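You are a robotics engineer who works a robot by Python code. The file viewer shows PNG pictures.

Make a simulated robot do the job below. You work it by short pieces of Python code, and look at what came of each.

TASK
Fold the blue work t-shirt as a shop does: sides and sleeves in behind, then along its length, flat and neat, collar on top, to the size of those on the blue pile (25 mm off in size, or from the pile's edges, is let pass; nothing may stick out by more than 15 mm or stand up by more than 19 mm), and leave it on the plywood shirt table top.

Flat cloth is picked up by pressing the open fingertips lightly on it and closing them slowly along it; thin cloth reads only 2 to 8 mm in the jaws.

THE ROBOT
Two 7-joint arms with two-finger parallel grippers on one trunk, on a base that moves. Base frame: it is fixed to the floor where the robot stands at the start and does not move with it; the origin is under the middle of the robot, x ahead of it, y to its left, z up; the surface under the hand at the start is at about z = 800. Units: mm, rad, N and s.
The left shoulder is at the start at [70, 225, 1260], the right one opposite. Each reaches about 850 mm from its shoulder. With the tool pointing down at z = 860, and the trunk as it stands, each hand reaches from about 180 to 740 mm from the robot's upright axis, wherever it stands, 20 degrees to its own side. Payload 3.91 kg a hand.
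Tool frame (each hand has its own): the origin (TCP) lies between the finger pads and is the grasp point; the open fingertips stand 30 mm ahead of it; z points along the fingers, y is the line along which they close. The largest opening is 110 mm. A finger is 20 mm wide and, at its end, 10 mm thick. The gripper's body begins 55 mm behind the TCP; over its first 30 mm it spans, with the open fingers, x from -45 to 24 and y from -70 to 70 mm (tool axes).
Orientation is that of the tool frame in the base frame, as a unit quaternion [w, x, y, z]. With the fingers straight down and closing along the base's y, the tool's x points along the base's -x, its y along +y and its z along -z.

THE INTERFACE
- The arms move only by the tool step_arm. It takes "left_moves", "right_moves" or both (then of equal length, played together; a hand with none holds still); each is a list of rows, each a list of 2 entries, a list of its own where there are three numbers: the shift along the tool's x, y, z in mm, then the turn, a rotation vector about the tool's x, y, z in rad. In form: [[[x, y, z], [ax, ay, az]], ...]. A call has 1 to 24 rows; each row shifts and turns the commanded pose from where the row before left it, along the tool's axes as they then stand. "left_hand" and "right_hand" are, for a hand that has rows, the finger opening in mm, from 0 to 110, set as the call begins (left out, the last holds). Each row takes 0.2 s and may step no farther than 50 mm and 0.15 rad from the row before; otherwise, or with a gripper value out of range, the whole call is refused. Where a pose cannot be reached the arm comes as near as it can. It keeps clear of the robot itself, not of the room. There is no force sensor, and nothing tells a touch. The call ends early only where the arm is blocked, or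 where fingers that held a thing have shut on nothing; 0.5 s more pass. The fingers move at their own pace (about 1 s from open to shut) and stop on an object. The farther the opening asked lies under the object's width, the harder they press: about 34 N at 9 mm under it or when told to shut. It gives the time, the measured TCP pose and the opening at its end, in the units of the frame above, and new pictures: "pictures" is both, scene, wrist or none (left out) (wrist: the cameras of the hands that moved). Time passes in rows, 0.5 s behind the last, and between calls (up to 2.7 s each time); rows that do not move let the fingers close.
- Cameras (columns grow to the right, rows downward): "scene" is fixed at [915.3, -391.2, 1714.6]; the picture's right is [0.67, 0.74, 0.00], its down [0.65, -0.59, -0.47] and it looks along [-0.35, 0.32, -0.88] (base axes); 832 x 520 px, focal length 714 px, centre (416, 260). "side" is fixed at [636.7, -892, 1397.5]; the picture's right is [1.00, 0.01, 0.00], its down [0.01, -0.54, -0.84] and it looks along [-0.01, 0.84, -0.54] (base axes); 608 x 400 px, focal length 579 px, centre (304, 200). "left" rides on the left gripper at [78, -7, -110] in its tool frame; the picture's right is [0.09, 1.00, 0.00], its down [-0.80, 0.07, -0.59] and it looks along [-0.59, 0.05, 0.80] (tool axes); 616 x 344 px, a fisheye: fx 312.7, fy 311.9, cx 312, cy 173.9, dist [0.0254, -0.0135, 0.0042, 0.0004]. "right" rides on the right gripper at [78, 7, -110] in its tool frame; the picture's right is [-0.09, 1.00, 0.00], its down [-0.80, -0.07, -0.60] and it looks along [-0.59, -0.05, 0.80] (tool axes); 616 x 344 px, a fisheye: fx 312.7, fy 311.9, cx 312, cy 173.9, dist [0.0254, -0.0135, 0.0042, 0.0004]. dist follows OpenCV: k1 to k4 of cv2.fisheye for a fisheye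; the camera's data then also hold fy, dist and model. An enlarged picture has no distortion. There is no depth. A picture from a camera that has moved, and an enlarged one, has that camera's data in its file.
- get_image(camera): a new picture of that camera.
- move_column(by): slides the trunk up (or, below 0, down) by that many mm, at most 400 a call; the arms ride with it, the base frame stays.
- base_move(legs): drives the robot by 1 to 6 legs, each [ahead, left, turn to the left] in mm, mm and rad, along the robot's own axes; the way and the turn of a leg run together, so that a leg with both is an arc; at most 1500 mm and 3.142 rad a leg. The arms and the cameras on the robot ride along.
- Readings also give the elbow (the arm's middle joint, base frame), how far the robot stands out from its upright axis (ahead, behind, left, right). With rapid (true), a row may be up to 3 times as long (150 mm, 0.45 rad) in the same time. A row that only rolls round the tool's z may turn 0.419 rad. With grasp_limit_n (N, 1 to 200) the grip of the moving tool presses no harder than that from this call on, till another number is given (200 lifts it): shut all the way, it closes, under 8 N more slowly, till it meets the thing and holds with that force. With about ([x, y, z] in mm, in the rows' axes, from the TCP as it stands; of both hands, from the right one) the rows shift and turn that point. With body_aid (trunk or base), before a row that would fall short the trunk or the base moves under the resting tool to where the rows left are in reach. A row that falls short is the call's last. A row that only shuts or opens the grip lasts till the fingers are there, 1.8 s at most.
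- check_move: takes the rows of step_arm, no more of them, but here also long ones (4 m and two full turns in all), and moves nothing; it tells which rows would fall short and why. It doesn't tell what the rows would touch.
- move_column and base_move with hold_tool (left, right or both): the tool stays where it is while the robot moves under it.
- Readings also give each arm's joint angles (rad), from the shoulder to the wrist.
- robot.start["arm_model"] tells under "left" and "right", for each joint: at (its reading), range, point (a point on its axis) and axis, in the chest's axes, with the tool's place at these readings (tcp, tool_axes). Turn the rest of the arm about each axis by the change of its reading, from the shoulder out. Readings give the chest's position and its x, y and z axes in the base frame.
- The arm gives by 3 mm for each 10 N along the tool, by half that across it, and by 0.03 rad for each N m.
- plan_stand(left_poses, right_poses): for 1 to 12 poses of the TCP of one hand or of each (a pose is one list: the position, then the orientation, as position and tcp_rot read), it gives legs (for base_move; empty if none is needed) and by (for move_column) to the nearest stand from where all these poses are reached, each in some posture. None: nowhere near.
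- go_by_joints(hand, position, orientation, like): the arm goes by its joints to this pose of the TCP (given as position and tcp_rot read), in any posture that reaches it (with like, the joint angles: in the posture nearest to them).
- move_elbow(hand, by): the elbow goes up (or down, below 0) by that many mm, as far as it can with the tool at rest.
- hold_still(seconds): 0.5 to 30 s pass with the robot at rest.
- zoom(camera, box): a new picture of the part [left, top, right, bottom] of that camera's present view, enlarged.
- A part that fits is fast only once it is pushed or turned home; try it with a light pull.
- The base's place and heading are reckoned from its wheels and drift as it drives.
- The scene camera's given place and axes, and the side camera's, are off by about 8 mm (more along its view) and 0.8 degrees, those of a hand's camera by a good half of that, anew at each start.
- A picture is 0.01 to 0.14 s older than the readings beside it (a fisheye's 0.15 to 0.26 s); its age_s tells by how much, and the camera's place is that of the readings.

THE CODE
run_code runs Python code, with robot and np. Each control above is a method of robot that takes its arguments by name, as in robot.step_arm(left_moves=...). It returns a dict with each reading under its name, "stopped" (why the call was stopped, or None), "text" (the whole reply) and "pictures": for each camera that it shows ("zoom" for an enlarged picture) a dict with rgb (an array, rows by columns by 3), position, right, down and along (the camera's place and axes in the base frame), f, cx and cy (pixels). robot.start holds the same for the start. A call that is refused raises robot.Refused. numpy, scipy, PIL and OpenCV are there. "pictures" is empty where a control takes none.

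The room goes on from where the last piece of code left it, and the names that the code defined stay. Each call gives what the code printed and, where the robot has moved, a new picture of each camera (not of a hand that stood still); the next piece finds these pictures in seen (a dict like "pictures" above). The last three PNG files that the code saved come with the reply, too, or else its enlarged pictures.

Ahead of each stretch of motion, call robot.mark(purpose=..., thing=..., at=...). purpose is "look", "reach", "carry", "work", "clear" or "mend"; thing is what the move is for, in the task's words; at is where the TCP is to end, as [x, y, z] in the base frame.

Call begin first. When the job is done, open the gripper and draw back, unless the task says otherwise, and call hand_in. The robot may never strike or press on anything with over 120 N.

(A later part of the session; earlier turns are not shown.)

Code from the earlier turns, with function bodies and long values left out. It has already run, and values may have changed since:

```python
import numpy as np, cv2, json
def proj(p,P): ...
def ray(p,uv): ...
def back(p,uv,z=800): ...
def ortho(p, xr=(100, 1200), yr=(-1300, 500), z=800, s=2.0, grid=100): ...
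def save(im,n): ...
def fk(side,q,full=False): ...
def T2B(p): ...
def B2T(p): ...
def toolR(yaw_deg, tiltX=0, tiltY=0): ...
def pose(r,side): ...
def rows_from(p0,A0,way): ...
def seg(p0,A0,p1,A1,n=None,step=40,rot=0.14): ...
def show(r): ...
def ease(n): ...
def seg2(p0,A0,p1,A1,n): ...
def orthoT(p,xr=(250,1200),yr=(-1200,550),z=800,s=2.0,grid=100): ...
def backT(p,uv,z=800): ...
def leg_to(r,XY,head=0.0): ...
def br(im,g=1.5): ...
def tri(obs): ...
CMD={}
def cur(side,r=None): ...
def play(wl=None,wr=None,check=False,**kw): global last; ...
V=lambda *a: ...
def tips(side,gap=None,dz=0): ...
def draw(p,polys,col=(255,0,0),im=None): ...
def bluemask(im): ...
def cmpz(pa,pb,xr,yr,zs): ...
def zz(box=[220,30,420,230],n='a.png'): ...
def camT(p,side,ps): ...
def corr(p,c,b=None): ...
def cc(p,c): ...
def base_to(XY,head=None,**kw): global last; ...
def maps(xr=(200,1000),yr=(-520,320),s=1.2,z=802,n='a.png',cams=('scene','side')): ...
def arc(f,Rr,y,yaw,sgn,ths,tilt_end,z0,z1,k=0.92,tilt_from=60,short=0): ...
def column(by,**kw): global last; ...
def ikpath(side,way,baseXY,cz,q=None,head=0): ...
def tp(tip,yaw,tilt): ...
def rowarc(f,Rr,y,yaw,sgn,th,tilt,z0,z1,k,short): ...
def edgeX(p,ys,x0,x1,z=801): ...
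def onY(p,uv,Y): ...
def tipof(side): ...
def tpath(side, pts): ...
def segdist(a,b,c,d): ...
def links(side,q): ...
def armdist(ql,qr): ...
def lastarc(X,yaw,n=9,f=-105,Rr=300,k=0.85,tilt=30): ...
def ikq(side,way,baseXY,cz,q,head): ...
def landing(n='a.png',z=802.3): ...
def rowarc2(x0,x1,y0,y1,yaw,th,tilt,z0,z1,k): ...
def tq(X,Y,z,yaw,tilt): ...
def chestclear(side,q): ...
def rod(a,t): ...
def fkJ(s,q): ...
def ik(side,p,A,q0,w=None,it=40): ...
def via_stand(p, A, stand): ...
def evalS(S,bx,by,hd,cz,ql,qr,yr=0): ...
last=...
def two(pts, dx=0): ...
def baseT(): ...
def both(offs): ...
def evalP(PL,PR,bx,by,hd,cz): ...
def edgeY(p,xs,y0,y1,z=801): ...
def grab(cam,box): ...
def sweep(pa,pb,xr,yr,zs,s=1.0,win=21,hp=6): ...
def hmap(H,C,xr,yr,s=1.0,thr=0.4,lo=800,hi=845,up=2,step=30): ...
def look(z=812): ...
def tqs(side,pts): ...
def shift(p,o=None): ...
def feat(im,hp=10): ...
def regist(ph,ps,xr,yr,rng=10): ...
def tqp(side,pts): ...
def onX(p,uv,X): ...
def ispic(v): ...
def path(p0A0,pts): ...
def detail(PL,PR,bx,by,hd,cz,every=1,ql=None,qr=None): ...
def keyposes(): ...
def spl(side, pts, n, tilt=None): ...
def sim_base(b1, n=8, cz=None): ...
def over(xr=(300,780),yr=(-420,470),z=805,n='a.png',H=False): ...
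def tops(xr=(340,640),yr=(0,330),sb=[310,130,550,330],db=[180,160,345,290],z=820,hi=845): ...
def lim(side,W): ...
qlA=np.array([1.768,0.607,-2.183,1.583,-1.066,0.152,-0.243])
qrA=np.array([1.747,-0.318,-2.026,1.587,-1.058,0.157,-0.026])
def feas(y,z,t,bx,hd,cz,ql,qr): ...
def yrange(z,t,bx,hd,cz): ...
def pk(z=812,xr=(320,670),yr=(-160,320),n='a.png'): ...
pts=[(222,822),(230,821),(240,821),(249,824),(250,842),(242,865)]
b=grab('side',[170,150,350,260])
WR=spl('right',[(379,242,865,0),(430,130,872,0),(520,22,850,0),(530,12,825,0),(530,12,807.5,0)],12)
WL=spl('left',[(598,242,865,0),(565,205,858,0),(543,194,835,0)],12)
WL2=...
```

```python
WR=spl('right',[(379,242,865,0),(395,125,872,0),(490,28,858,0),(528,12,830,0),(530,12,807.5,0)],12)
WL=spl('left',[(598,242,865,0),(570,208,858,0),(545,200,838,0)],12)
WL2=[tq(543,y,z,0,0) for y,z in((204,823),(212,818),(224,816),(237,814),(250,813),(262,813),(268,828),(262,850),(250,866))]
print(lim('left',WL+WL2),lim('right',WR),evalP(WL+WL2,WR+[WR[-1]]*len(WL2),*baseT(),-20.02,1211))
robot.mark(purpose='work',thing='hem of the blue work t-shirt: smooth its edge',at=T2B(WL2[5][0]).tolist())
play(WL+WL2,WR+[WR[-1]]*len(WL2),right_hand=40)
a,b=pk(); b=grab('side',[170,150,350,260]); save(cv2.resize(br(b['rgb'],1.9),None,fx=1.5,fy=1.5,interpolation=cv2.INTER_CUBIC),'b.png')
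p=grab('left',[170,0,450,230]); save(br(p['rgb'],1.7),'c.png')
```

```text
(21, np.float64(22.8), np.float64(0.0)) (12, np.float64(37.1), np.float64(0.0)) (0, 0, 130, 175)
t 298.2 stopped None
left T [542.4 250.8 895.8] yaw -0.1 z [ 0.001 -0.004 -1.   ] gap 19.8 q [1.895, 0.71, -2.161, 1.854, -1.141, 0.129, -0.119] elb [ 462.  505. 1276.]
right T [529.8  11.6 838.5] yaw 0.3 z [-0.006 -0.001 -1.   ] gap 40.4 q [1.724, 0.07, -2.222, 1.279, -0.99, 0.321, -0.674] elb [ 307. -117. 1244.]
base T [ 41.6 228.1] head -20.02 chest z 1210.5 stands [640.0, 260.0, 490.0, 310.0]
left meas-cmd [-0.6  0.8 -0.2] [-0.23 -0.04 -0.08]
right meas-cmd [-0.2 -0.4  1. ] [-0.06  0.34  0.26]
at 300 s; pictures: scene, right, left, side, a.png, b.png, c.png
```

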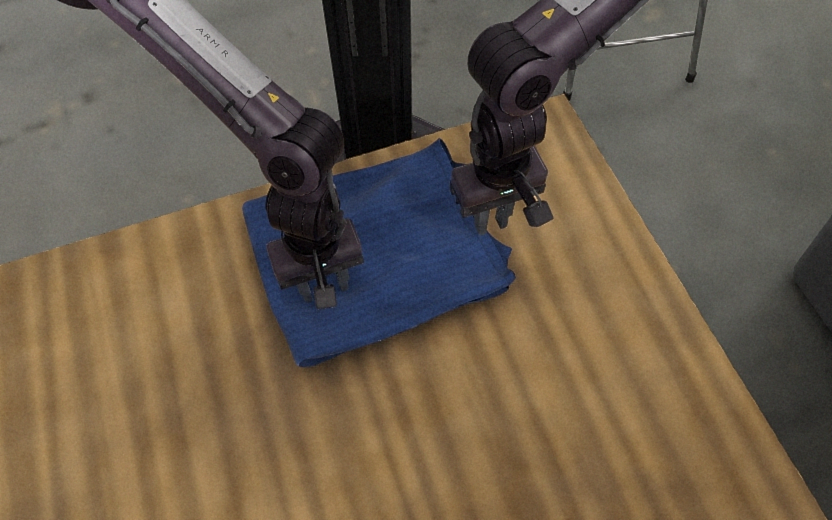

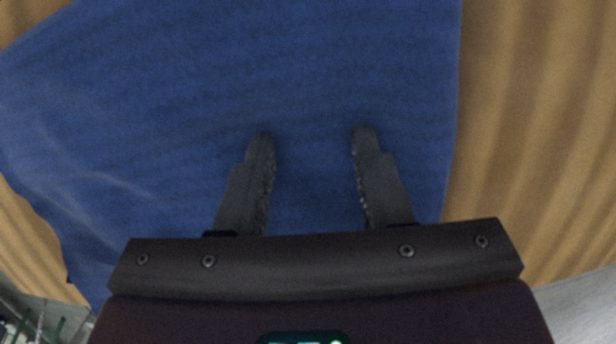

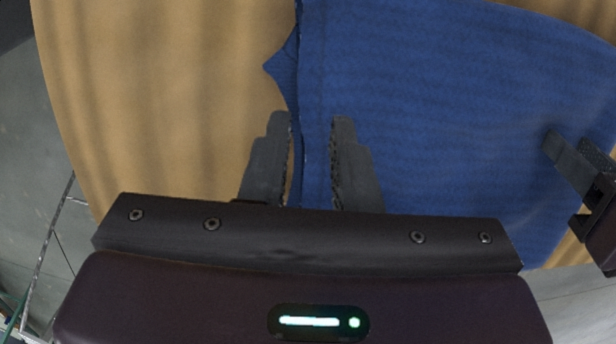

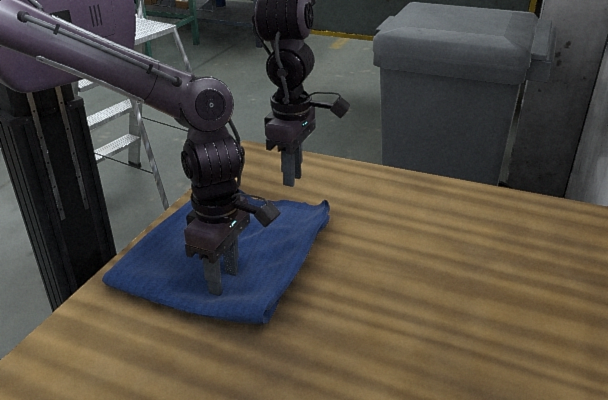

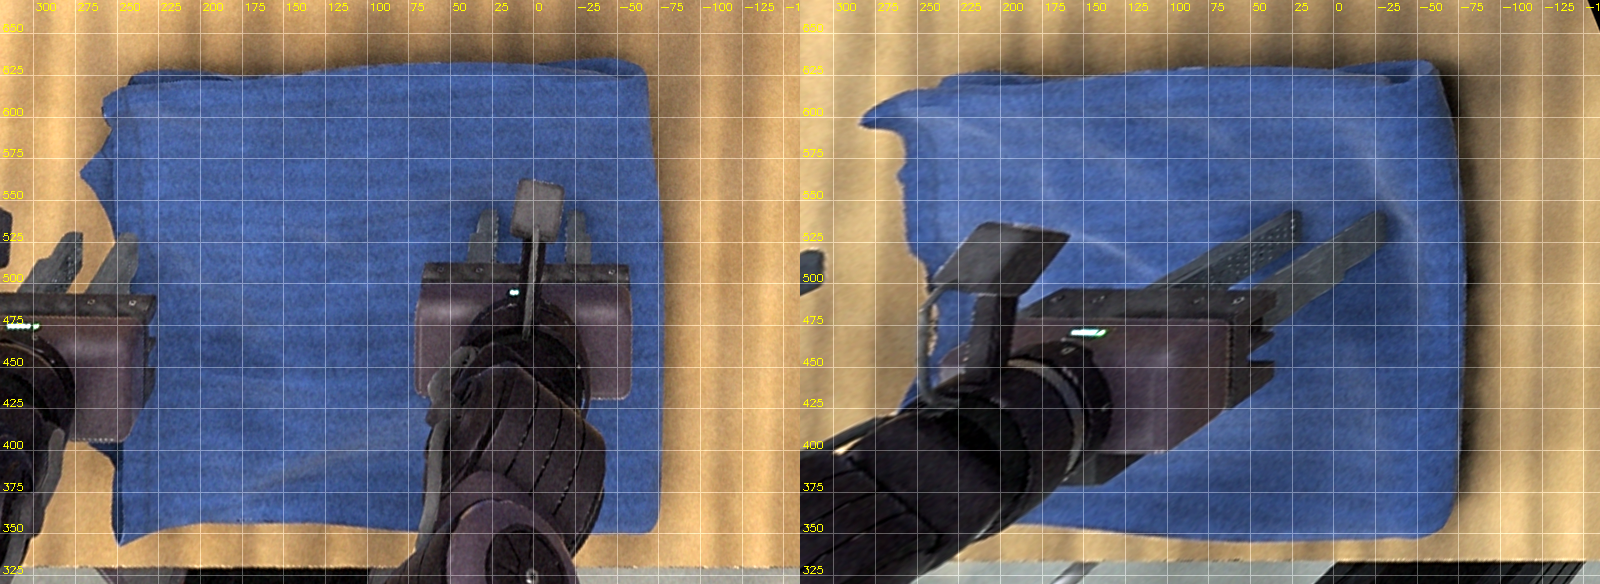

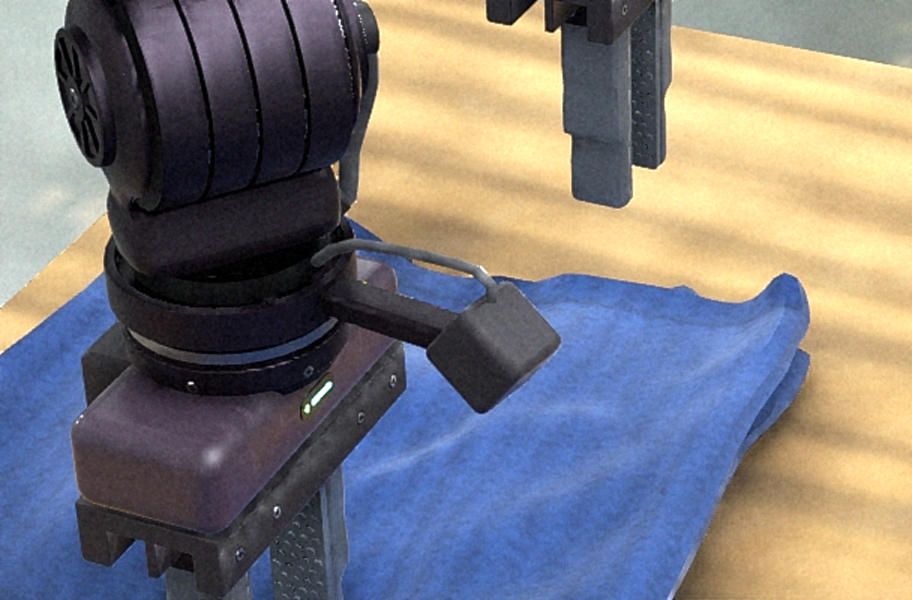

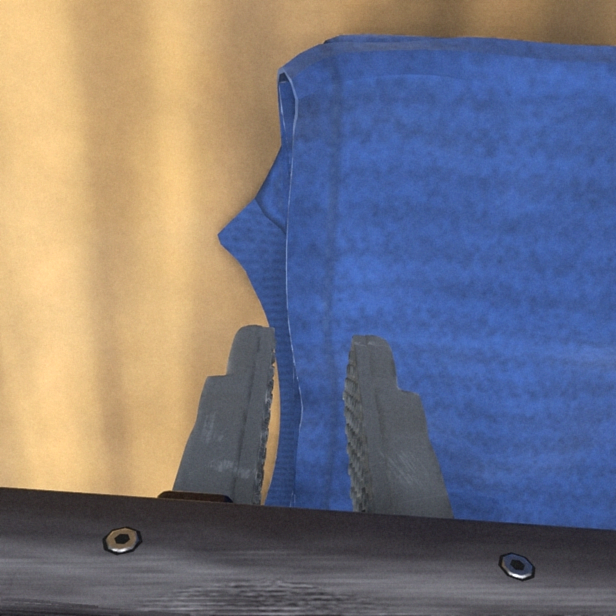

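```python
def flipplan(y0,ytop,yend,XN=379,XF=597):
    pts=[(y0,806,-10),(y0,860,-5),((y0+ytop)/2,1000,0),(ytop,1105,0),(ytop-40,1060,0),((ytop+yend)/2,960,0),(yend+20,850,0),(yend,820,0)]
    PL=[];PR=[]
    for (a_,b_) in zip(pts[:-1],pts[1:]):
        for s in(0,.5):
            y,z,t=np.array(a_)+(np.array(b_)-np.array(a_))*s; PL.append(tq(XF,y,z,0,t)); PR.append(tq(XN,y,z,0,t))
    PL.append(tq(XF,yend,820,0,0)); PR.append(tq(XN,yend,820,0,0))
    return PL,PR
for bx,by,hd in((42,298,-20),(60,298,-20),(60,298,-24),(60,320,-24),(75,300,-22),(60,290,-16)):
  for ytop,yend in((by+45,by-240),(by+20,by-265)):
    PL,PR=flipplan(240,ytop,yend)
    QL,EL=ikq('left',PL,(bx,by),1211,qlA,hd); QR,ER=ikq('right',PR,(bx,by),1211,qrA,hd)
    print(bx,by,hd,ytop,yend,max(EL),max(ER),int(min(armdist(x,y) for x,y in zip(QL,QR))),[int(chestclear('right',x)) for x in QR[::2]],round(np.hypot(380-bx,425-by)))
```

```text
42 298 -20 343 58 0 0 133 [179, 184, 157, 134, 145, 196, 244, 254] 361
42 298 -20 318 33 14 0 128 [179, 184, 162, 142, 154, 205, 251, 261] 361
60 298 -20 343 58 0 0 133 [164, 169, 142, 120, 130, 180, 234, 244] 344
60 298 -20 318 33 9 0 130 [164, 169, 146, 128, 138, 189, 241, 252] 344
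60 298 -24 343 58 0 0 133 [155, 162, 134, 111, 121, 178, 238, 247] 344
60 298 -24 318 33 0 0 133 [155, 162, 139, 119, 131, 188, 245, 255] 344
60 320 -24 365 80 0 0 133 [165, 172, 138, 110, 121, 177, 237, 246] 337
60 320 -24 340 55 0 0 133 [165, 172, 143, 118, 131, 188, 244, 254] 337
75 300 -22 345 60 0 0 133 [148, 154, 126, 104, 113, 167, 227, 237] 330
75 300 -22 320 35 0 0 133 [148, 154, 130, 112, 122, 176, 234, 245] 330
60 290 -16 335 50 12 0 128 [169, 173, 148, 129, 137, 182, 230, 241] 347
60 290 -16 310 25 36 0 127 [169, 173, 151, 135, 144, 189, 238, 250] 347
at 300 s; pictures: none, as the robot has not moved
```

```python
robot.mark(purpose='reach',thing='shoulders and hem of the blue work t-shirt',at=T2B(tq(379,240,806,0,-10)[0]).tolist())
play(None,spl('right',[(530,12,807.5,0),(528,13,835,0),(490,25,862,0),(440,60,872,0)],5))
b0=baseT(); base_to((b0[0],b0[1]+62),None,hold_tool='left')
tl,tr=tipof('left'),tipof('right')
WL=spl('left',[tuple(tl)+(0,0),(580,246,864,0,-6),(598,241,856,0,-10)],8); WR=spl('right',[tuple(tr)+(0,0),(392,190,870,0,-5),(379,238,858,0,-10)],8)
print(lim('left',WL),lim('right',WR),evalP(WL,WR,*baseT(),-20,1211))
play(WL+[tq(598,241,804,0,-10)],WR+[tq(379,238,804,0,-10)],check=True)
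```

```text
t 302.4 stopped None
left T [542.5 250.8 895.7] yaw -0.1 z [-0.001 -0.004 -1.   ] gap 19.8 q [1.894, 0.709, -2.161, 1.854, -1.141, 0.131, -0.119] elb [ 462.  505. 1276.]
right T [439.1  60.  902.5] yaw 0.1 z [-0.004 -0.003 -1.   ] gap 40.4 q [1.868, 0.211, -2.053, 1.766, -1.11, 0.204, -0.393] elb [ 282. -152. 1289.]
base T [ 41.6 228.1] head -20.02 chest z 1210.5 stands [560.0, 260.0, 490.0, 340.0]
left meas-cmd [-0.5  0.8 -0.3] [-0.25  0.07 -0.08]
right meas-cmd [-0.9 -0.   0.5] [-0.16  0.2   0.15]
leg [-21.223  58.254   0.   ]
t 304.4 stopped None
left T [543.4 252.2 895.7] yaw -0.1 z [-0.001 -0.004 -1.   ] gap 19.8 q [1.852, 0.517, -2.112, 1.731, -1.136, 0.176, -0.033] elb [ 476.  511. 1276.]
right T [440.4 123.  902. ] yaw 0.3 z [-0.006 -0.001 -1.   ] gap 40.4 q [1.866, 0.211, -2.054, 1.765, -1.11, 0.206, -0.394] elb [ 283.  -88. 1289.]
base T [ 38.5 290.5] head -20.42 chest z 1210.7 stands [580.0, 260.0, 440.0, 340.0]
(8, np.float64(8.7), np.float64(0.027)) (8, np.float64(21.0), np.float64(0.03)) (0, 0, 115, 178)
every row is in reach
at 304 s; pictures: scene, right, side
```

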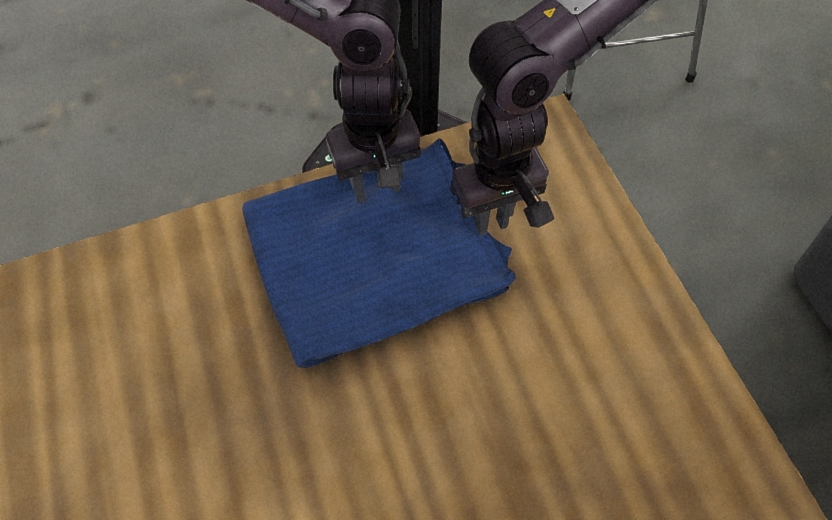

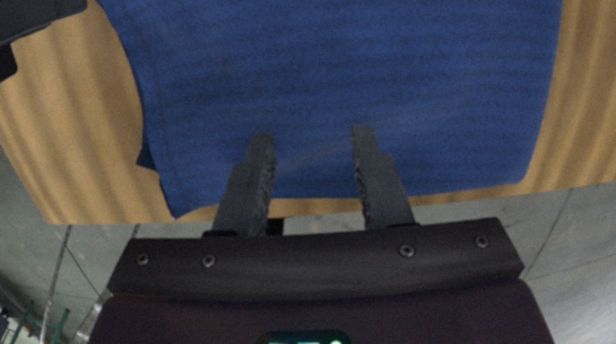

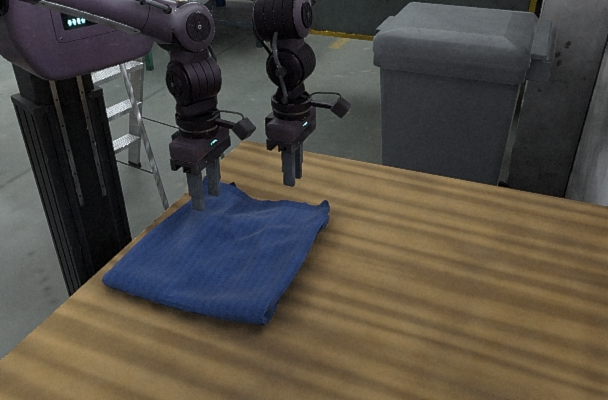

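```python
ZL0=grab('left',[170,0,450,230]); ZR0=grab('right',[60,60,300,240])
play(WL,WR,left_hand=50,right_hand=50)
ZL1=grab('left',[200,20,420,220]); ZR1=grab('right',[200,20,420,220])
ims=[]
for s,p in(('left',ZL1),('right',ZR1)):
    T_=tips(s); dz=last[s+'_position'][2]-29.5-805.5
    ims.append(draw(p,[t-V(0,0,dz) for t in T_],(0,255,0),draw(p,T_,im=br(p['rgb'],1.7))))
save(np.hstack(ims),'a.png')
save(np.hstack([br(orthoT(ZL1,(540,650),(190,310),803,0.25,10),1.8),br(orthoT(ZR1,(330,440),(190,310),812,0.25,10),1.8)]),'b.png')
```

```text
t 307.1 stopped None
left T [598.2 246.9 885.7] yaw -0.0 z [ 0.002 -0.17  -0.985] gap 49.8 q [1.791, 0.593, -2.107, 1.583, -0.984, 0.209, -0.211] elb [ 476.  533. 1258.]
right T [379.5 243.5 887.8] yaw 0.0 z [-0.004 -0.173 -0.985] gap 50.4 q [1.808, -0.218, -1.955, 1.716, -1.285, 0.166, -0.024] elb [ 324.   34. 1272.]
base T [ 38.5 290.5] head -20.42 chest z 1210.7 stands [630.0, 260.0, 460.0, 290.0]
left meas-cmd [0.2 0.7 0.2] [ 0.21 -0.1  -0.04]
right meas-cmd [0.5 0.3 0.3] [0.03 0.23 0.04]
at 307 s; pictures: scene, right, left, side, a.png, b.png
```

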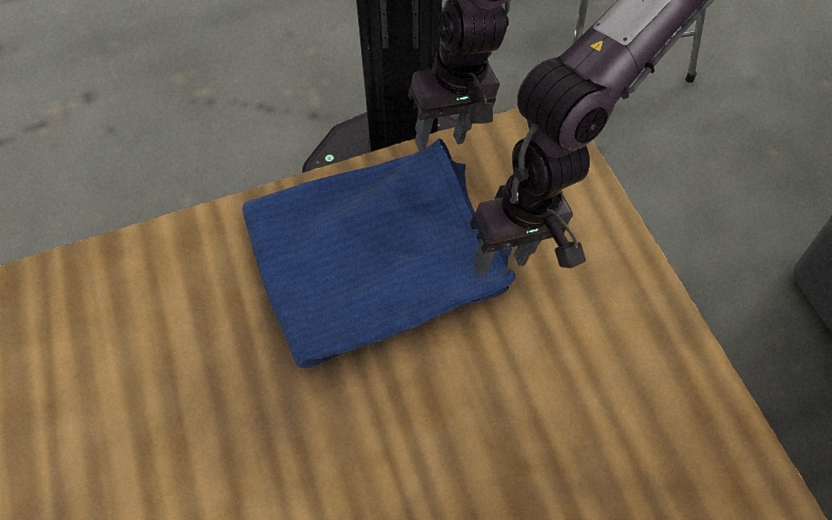

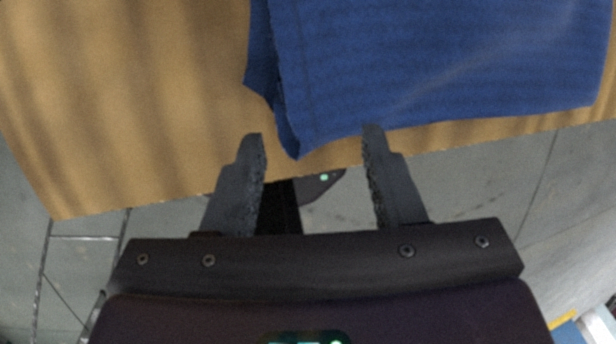

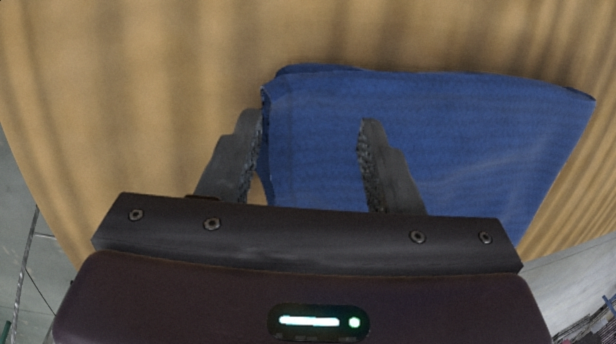

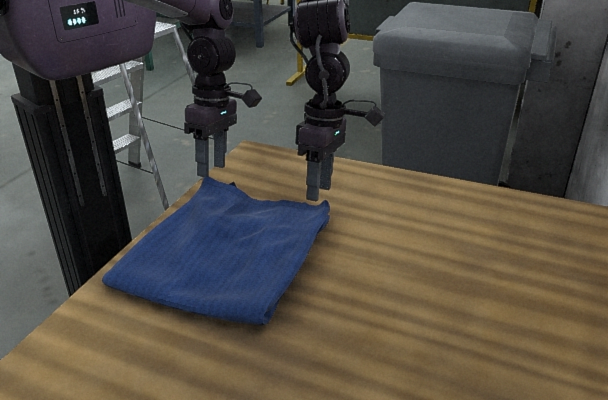

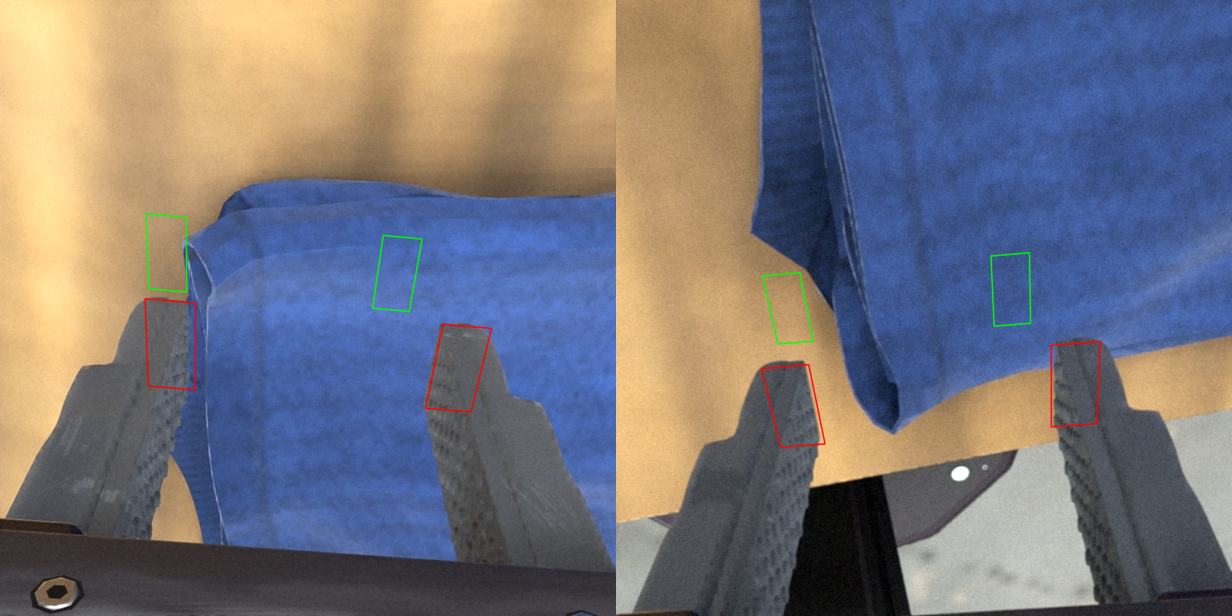

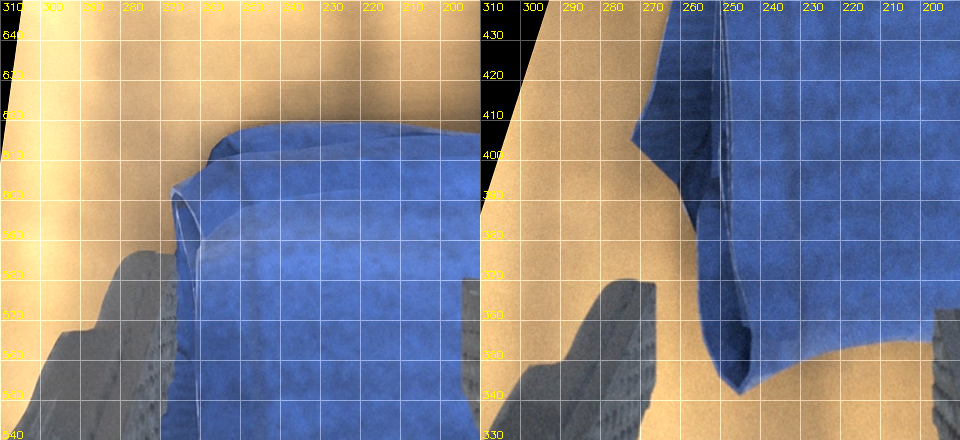

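```python
GL=tq(594,243.5,803.8,0,-10); GR=tq(383,238,803.4,0,-10)
WL=spl('left',[(598,241,856,0,-10),(594,244.5,838,0,-10),(594,244.5,815,0,-10),(594,243.5,803.8,0,-10)],5)
WR=spl('right',[(379,238,858,0,-10),(383,239.5,840,0,-10),(383,239.5,815,0,-10),(383,238,803.4,0,-10)],5)
play(WL,WR)
a,b=zz([190,20,410,220]); s=grab('scene',[410,130,560,310]); save(br(s['rgb'],1.8),'b.png')
```

```text
t 308.5 stopped None
left T [593.6 249.8 835.7] yaw -0.0 z [ 0.003 -0.168 -0.986] gap 50.2 q [1.702, 0.565, -2.154, 1.538, -0.894, 0.159, -0.223] elb [ 480.  524. 1234.]
right T [383.8 244.1 835.6] yaw 0.1 z [ 0.    -0.172 -0.985] gap 50.2 q [1.719, -0.272, -2.073, 1.627, -1.196, 0.103, -0.049] elb [ 328.   48. 1243.]
base T [ 38.5 290.5] head -20.42 chest z 1210.2 stands [620.0, 260.0, 450.0, 290.0]
left meas-cmd [-0.4  1.1  2.4] [ 0.34 -0.19 -0.04]
right meas-cmd [0.8 0.9 2.7] [0.08 0.   0.06]
at 310 s; pictures: scene, right, left, side, a.png, b.png
```

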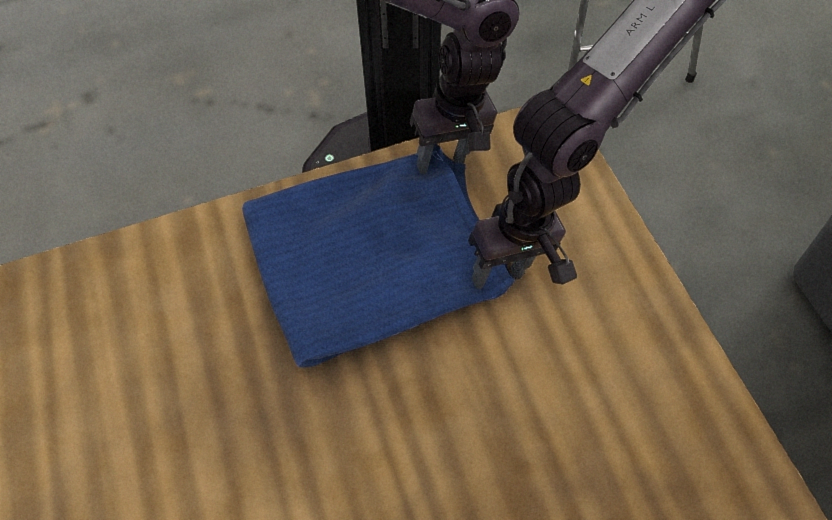

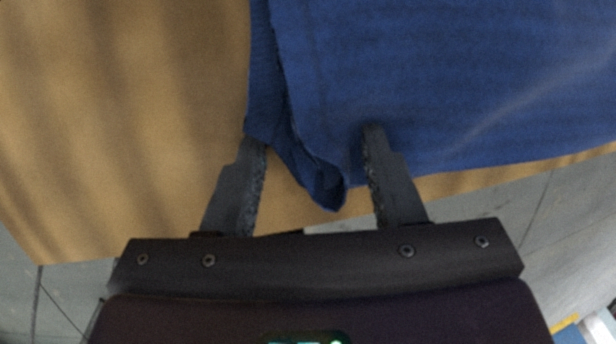

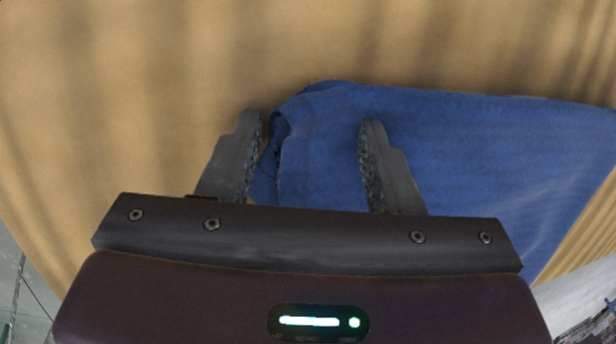

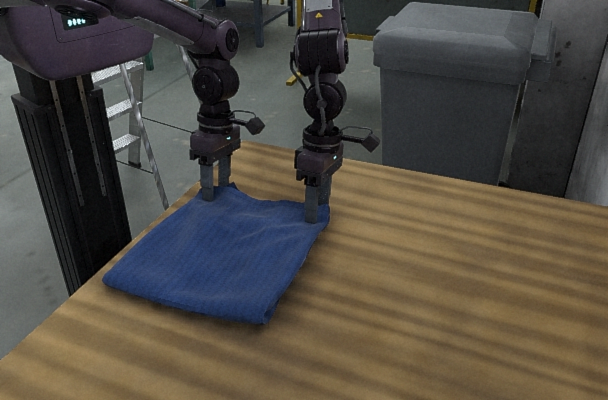

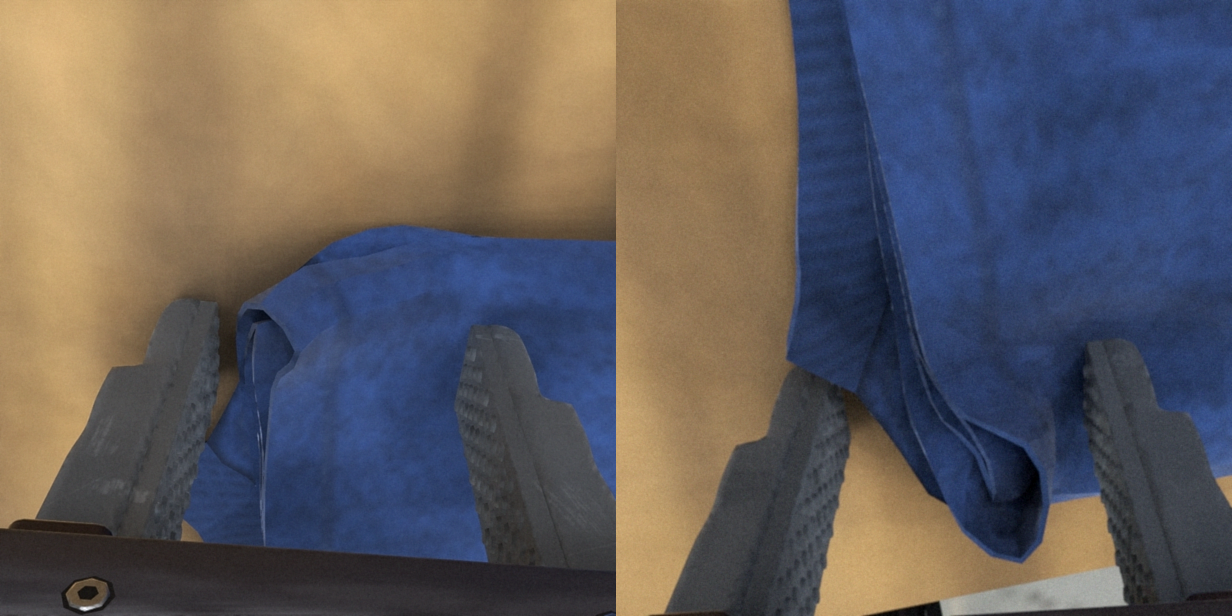

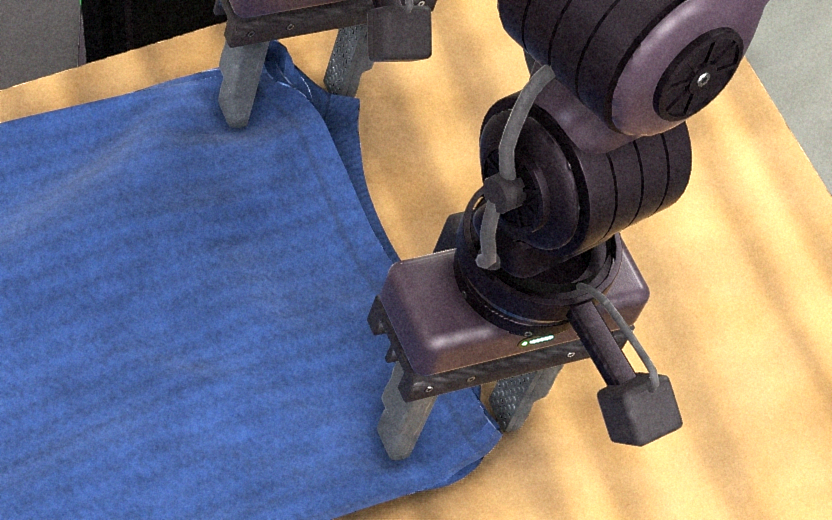

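```python
play([GL],[GR],left_hand=0,right_hand=0,grasp_limit_n=12)
a,b=zz([200,20,420,220]); s=grab('scene',[410,130,560,310]); save(br(s['rgb'],1.8),'b.png')
```

```text
t 314.6 stopped None
left T [593.6 247.2 836.7] yaw 0.1 z [ 0.002 -0.18  -0.984] gap 8.8 q [1.698, 0.571, -2.147, 1.538, -0.888, 0.162, -0.227] elb [ 480.  525. 1232.]
right T [383.1 243.8 836. ] yaw 0.1 z [ 0.006 -0.181 -0.983] gap 15.6 q [1.719, -0.281, -2.073, 1.623, -1.206, 0.103, -0.044] elb [ 328.   51. 1243.]
base T [ 38.5 290.5] head -20.42 chest z 1210.0 stands [620.0, 260.0, 450.0, 290.0]
left meas-cmd [-0.4 -1.6  3.4] [-0.37 -0.08  0.07]
right meas-cmd [0.1 0.6 3.1] [-0.44 -0.33  0.09]
at 315 s; pictures: scene, right, left, side, a.png, b.png
```

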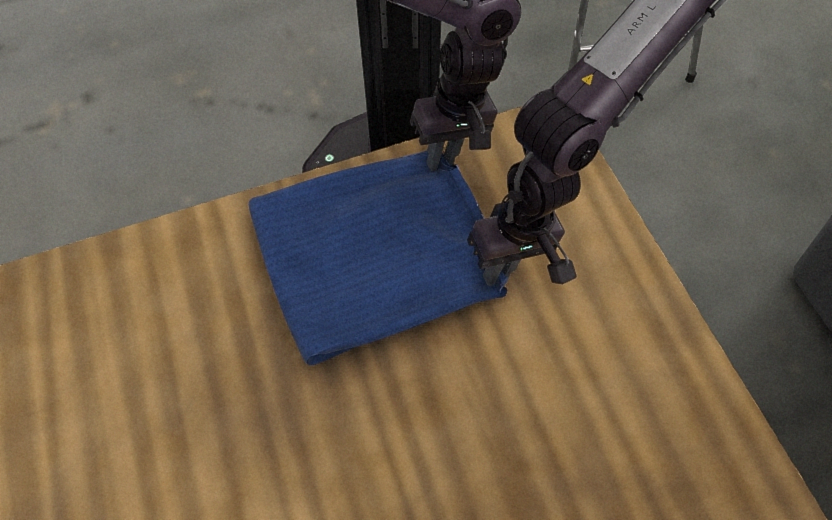

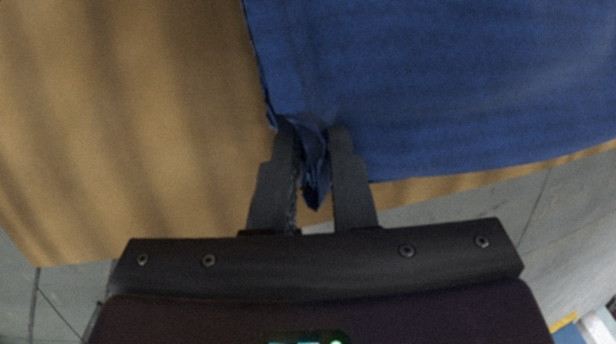

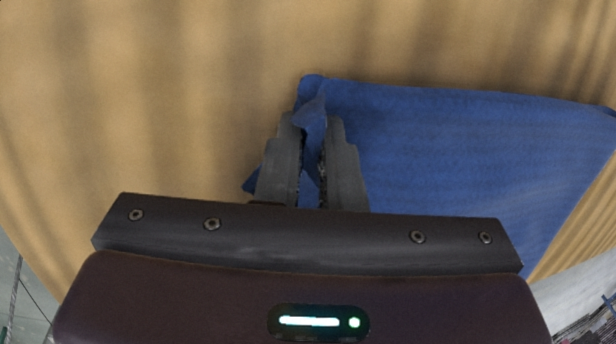

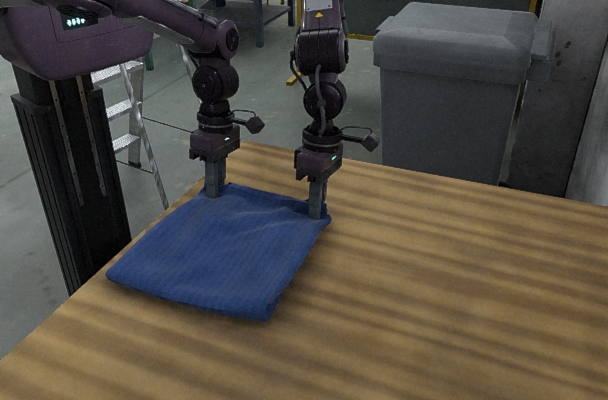

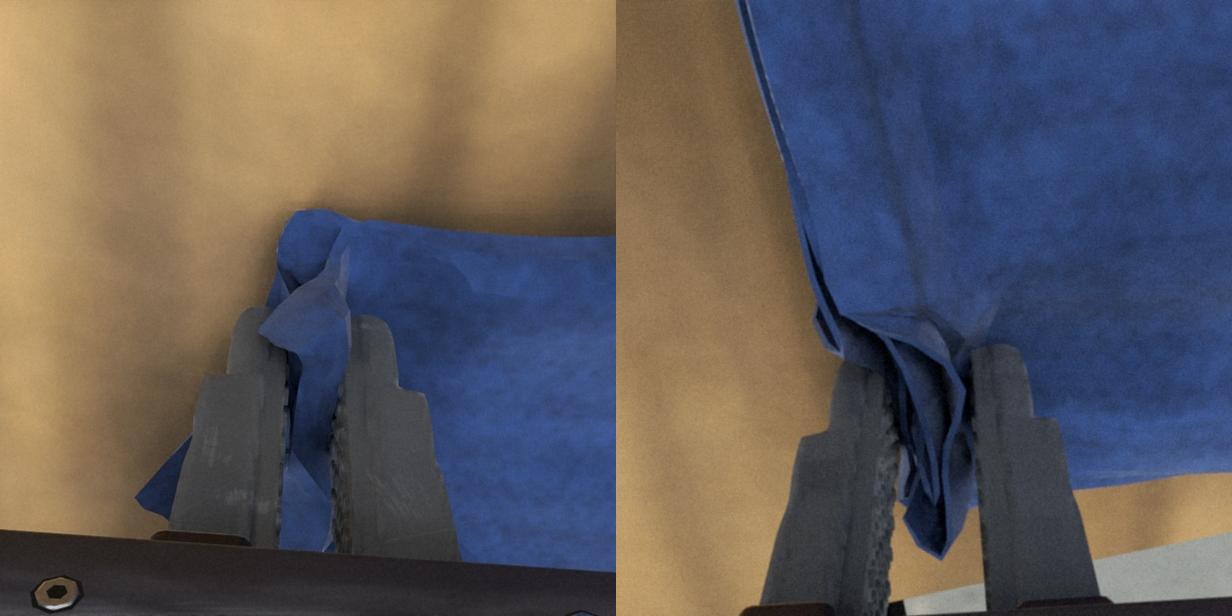

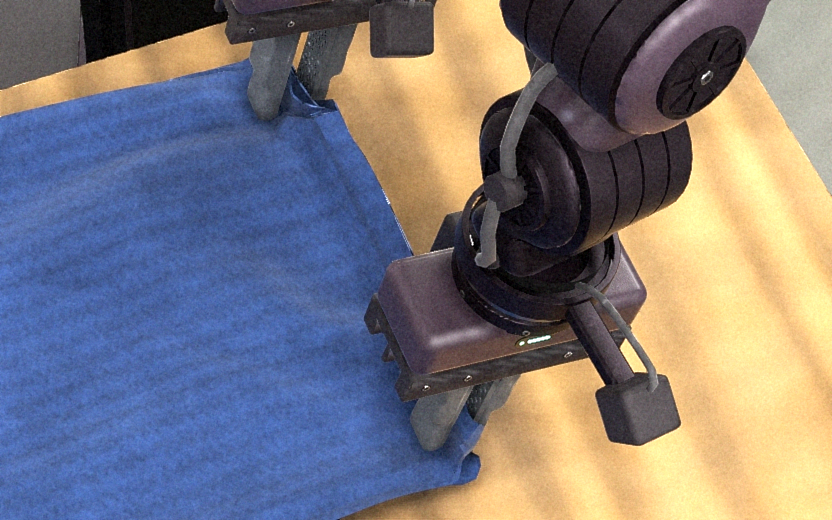

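```python
a,b=pk(z=810)
ZL2=grab('left',[200,60,400,230]); ZR2=grab('right',[200,0,420,220])
save(np.hstack([br(orthoT(ZL2,(540,650),(190,310),803,0.25,10),1.8),br(orthoT(ZR2,(330,440),(190,310),808,0.25,10),1.8)]),'b.png')
s=grab('scene',[425,140,495,215]); save(br(s['rgb'],2.0),'c.png')
```

```text
at 315 s; pictures: a.png, b.png, c.png
```

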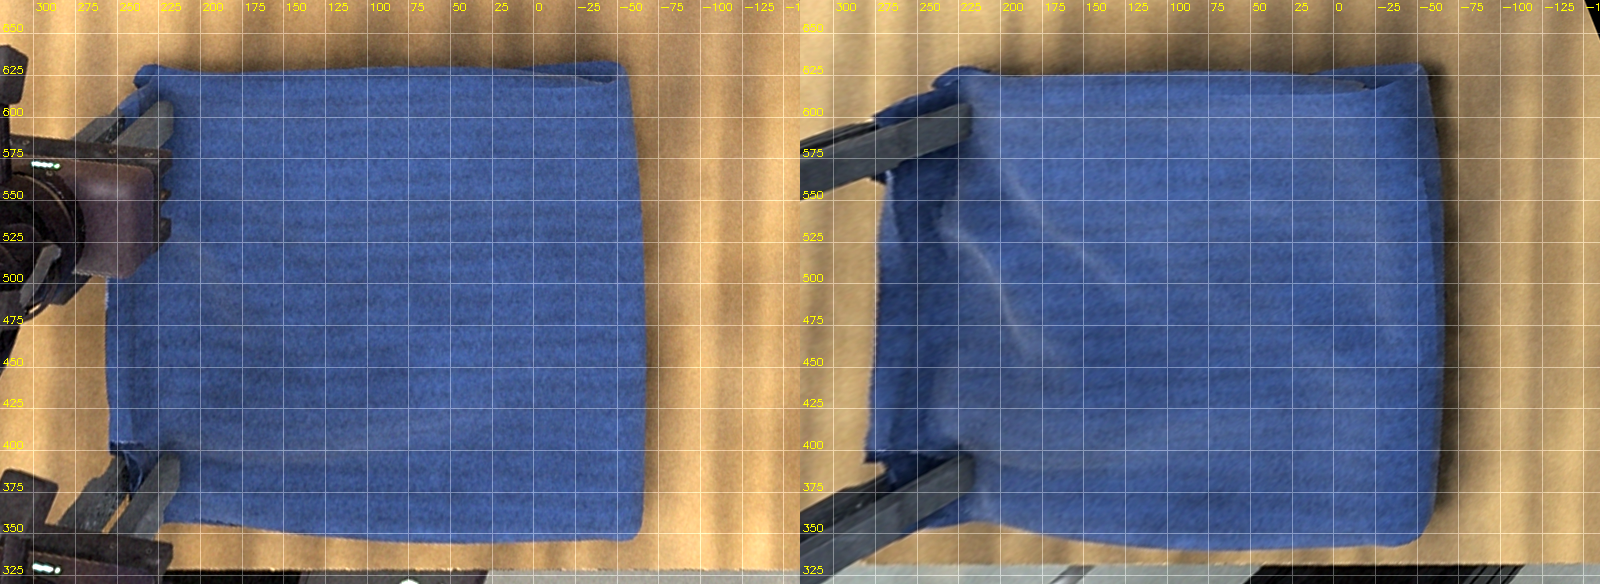

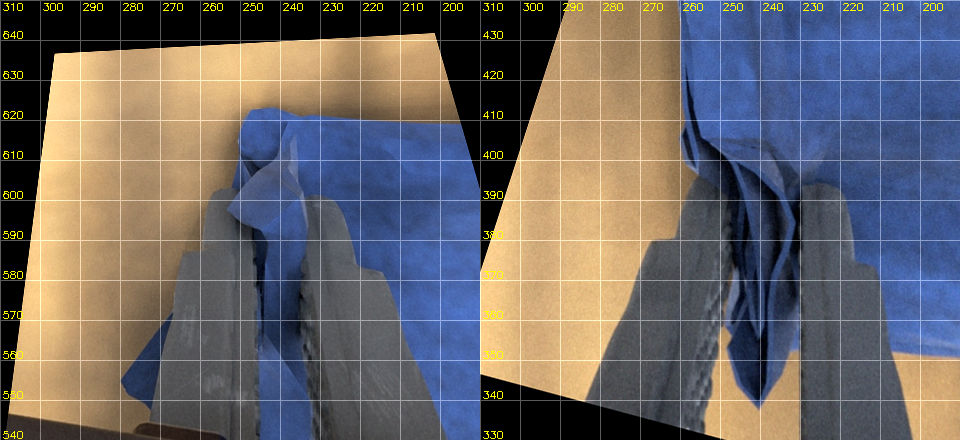

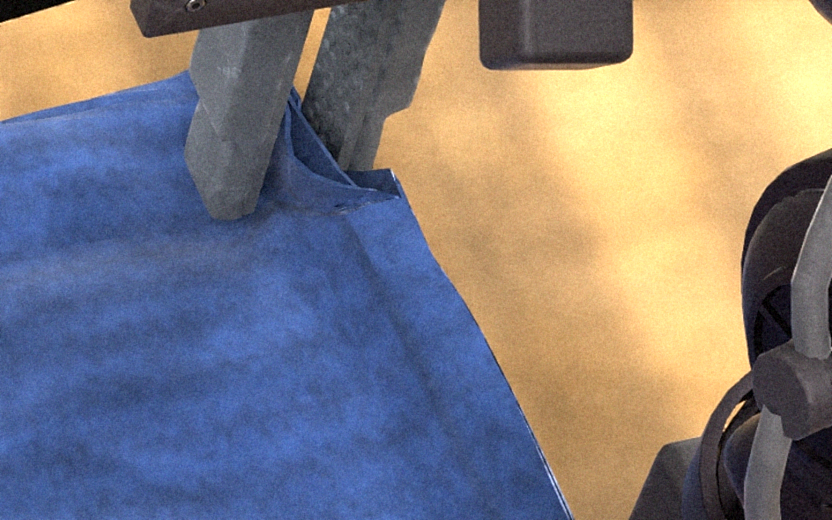

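```python
HL=tq(594,242.5,807,0,-10); HR=tq(383,238.5,807,0,-10)
WL=[HL]*3+seg2(*HL,*tq(594,243,850,0,-5),4); WR=[HR]*3+seg2(*HR,*tq(383,239,850,0,-5),4)
robot.mark(purpose='work',thing='blue work t-shirt: turn it over, collar on top',at=T2B(tq(594,260,1130,0,0)[0]).tolist())
play(WL,WR,left_hand=0,right_hand=0,grasp_limit_n=28)
a,b=zz([190,10,430,230]); s=grab('scene',[410,110,570,320]); save(br(s['rgb'],1.8),'b.png')
d=grab('side',[180,140,350,250]); save(cv2.resize(br(d['rgb'],2.0),None,fx=1.5,fy=1.5,interpolation=cv2.INTER_CUBIC),'c.png')
```

```text
t 316.9 stopped None
left T [593.8 245.6 880.6] yaw 0.1 z [-0.    -0.083 -0.997] gap 5.2 q [1.792, 0.52, -2.119, 1.548, -1.051, 0.213, -0.178] elb [ 479.  511. 1259.]
right T [383.7 241.2 880.5] yaw -0.1 z [ 0.004 -0.087 -0.996] gap 6.2 q [1.794, -0.143, -1.967, 1.756, -1.201, 0.129, -0.047] elb [ 322.   12. 1267.]
base T [ 38.5 290.5] head -20.42 chest z 1209.8 stands [630.0, 260.0, 440.0, 290.0]
left meas-cmd [-0.2  0.   0.7] [0.21 0.04 0.12]
right meas-cmd [ 0.7 -0.5  0.6] [ 0.03 -0.24 -0.09]
at 317 s; pictures: scene, right, left, side, a.png, b.png, c.png
```

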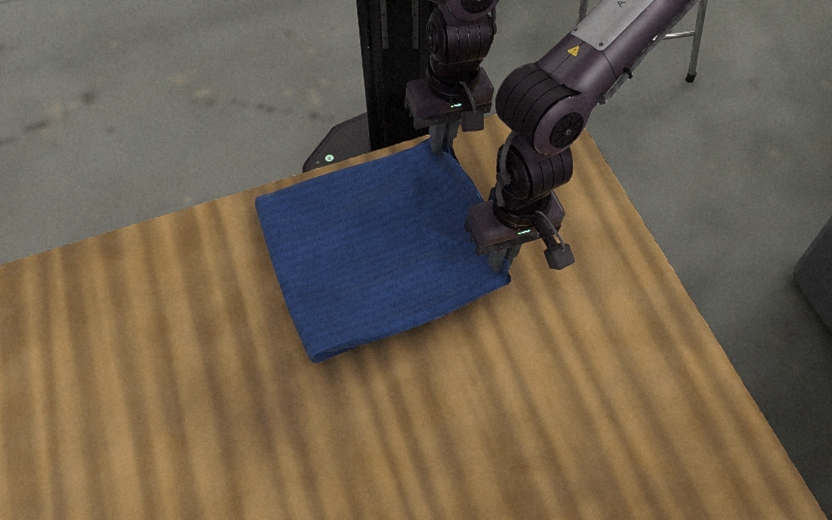

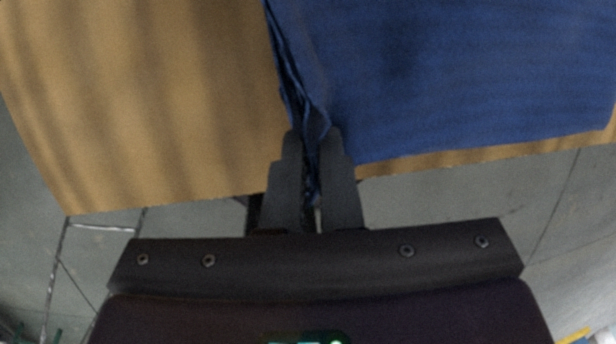

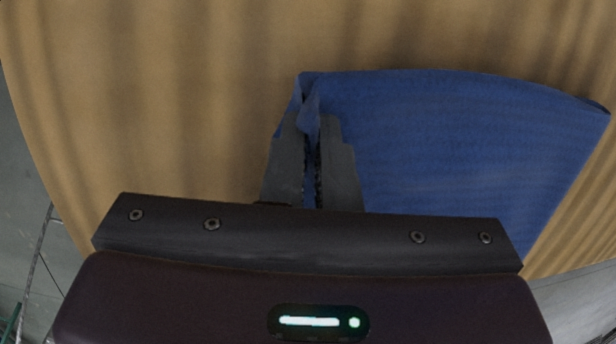

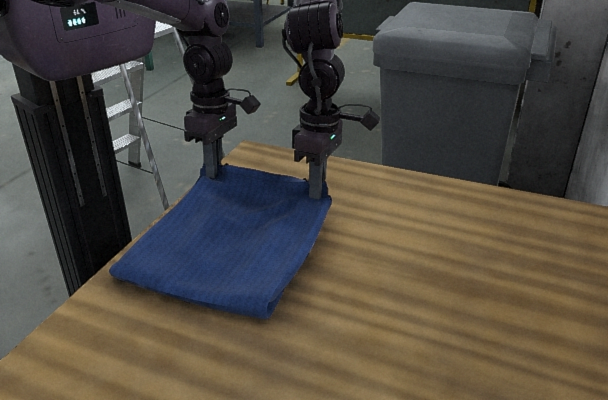

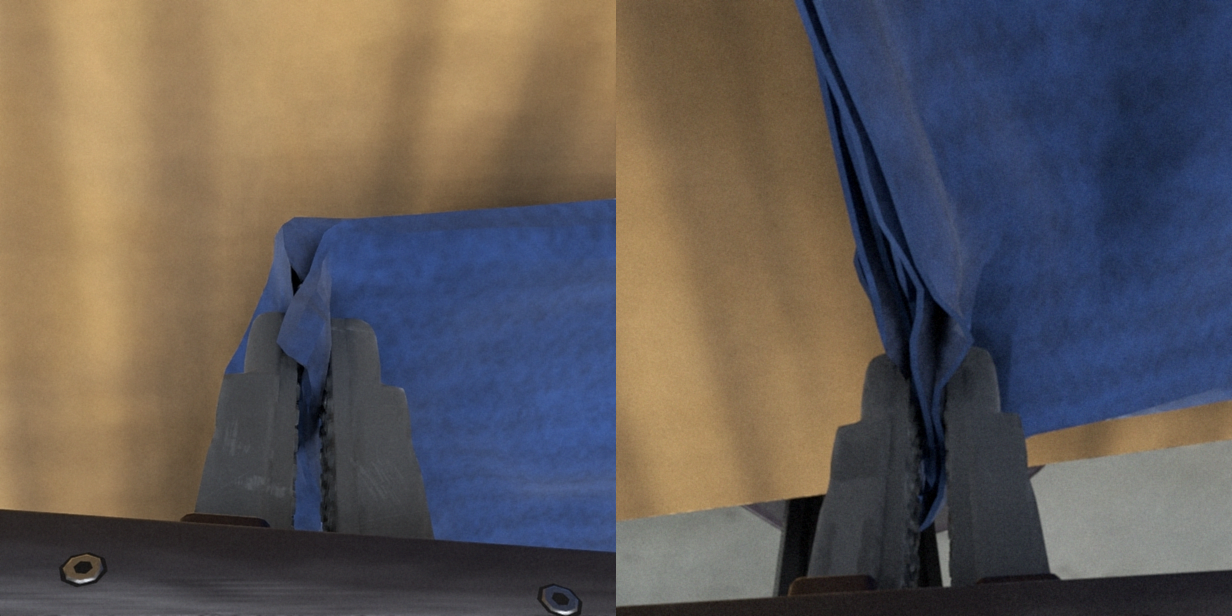

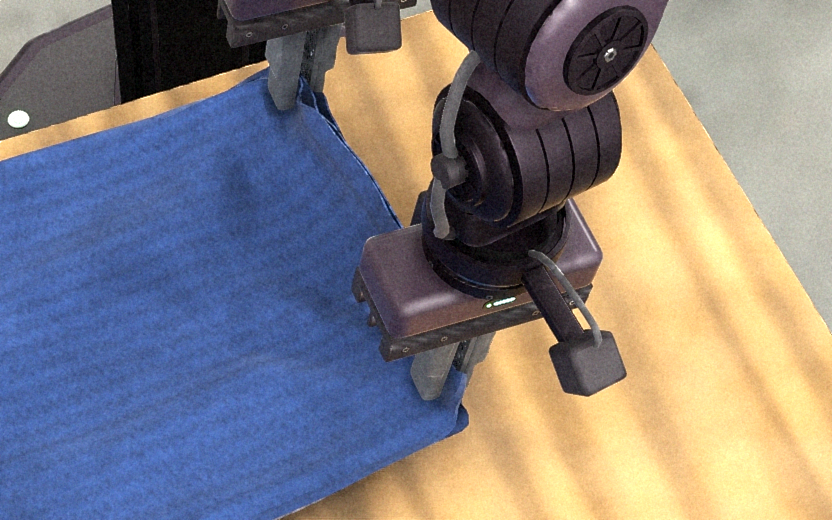

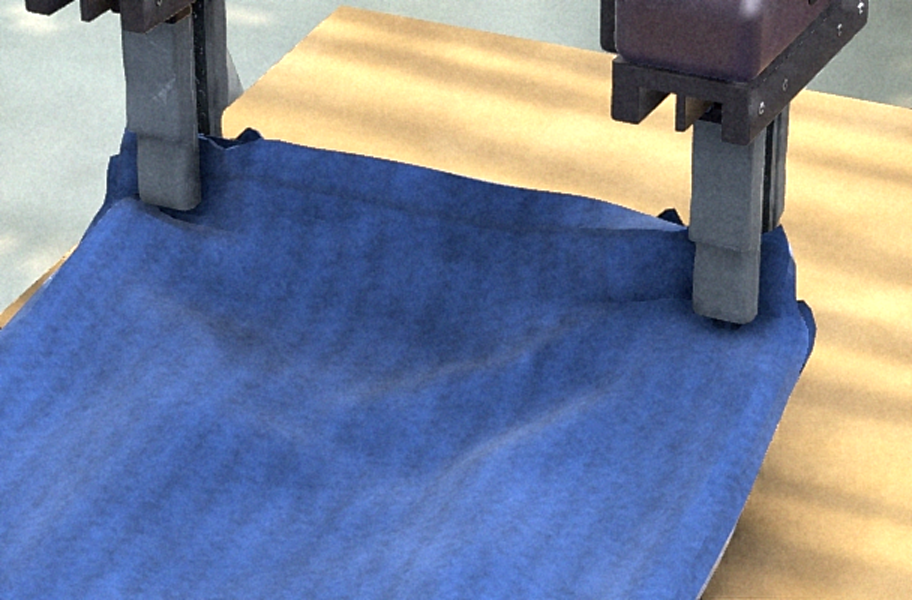

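```python
WL=spl('left',[(594,243,850,0,-5),(597,250,905,0,-2),(601,257,965,0,0)],6); WR=spl('right',[(383,239,850,0,-5),(386,247,905,0,-2),(390,255,965,0,0)],6)
play(WL,WR)
a,b=zz([190,10,430,230]); s=grab('scene',[380,40,600,330]); save(br(s['rgb'],1.8),'b.png')
d=grab('side',[140,60,380,330]); save(cv2.resize(br(d['rgb'],2.0),None,fx=1.5,fy=1.5,interpolation=cv2.INTER_CUBIC),'c.png')
```

```text
t 319.5 stopped None
left T [601.1 256.2 995. ] yaw 0.3 z [-0.004 -0.001 -1.   ] gap 5.2 q [2.026, 0.489, -2.091, 1.545, -1.286, 0.407, -0.204] elb [ 462.  508. 1322.]
right T [389.8 254.8 995.1] yaw -0.1 z [ 0.003 -0.007 -1.   ] gap 6.2 q [2.028, -0.044, -1.784, 1.834, -1.23, 0.374, -0.028] elb [ 294.   -8. 1339.]
base T [ 38.5 290.5] head -20.42 chest z 1210.8 stands [640.0, 260.0, 430.0, 280.0]
left meas-cmd [ 0.1 -0.8 -0. ] [-0.04  0.23  0.26]
right meas-cmd [-0.2 -0.2  0.1] [-0.43 -0.2  -0.08]
at 320 s; pictures: scene, right, left, side, a.png, b.png, c.png
```

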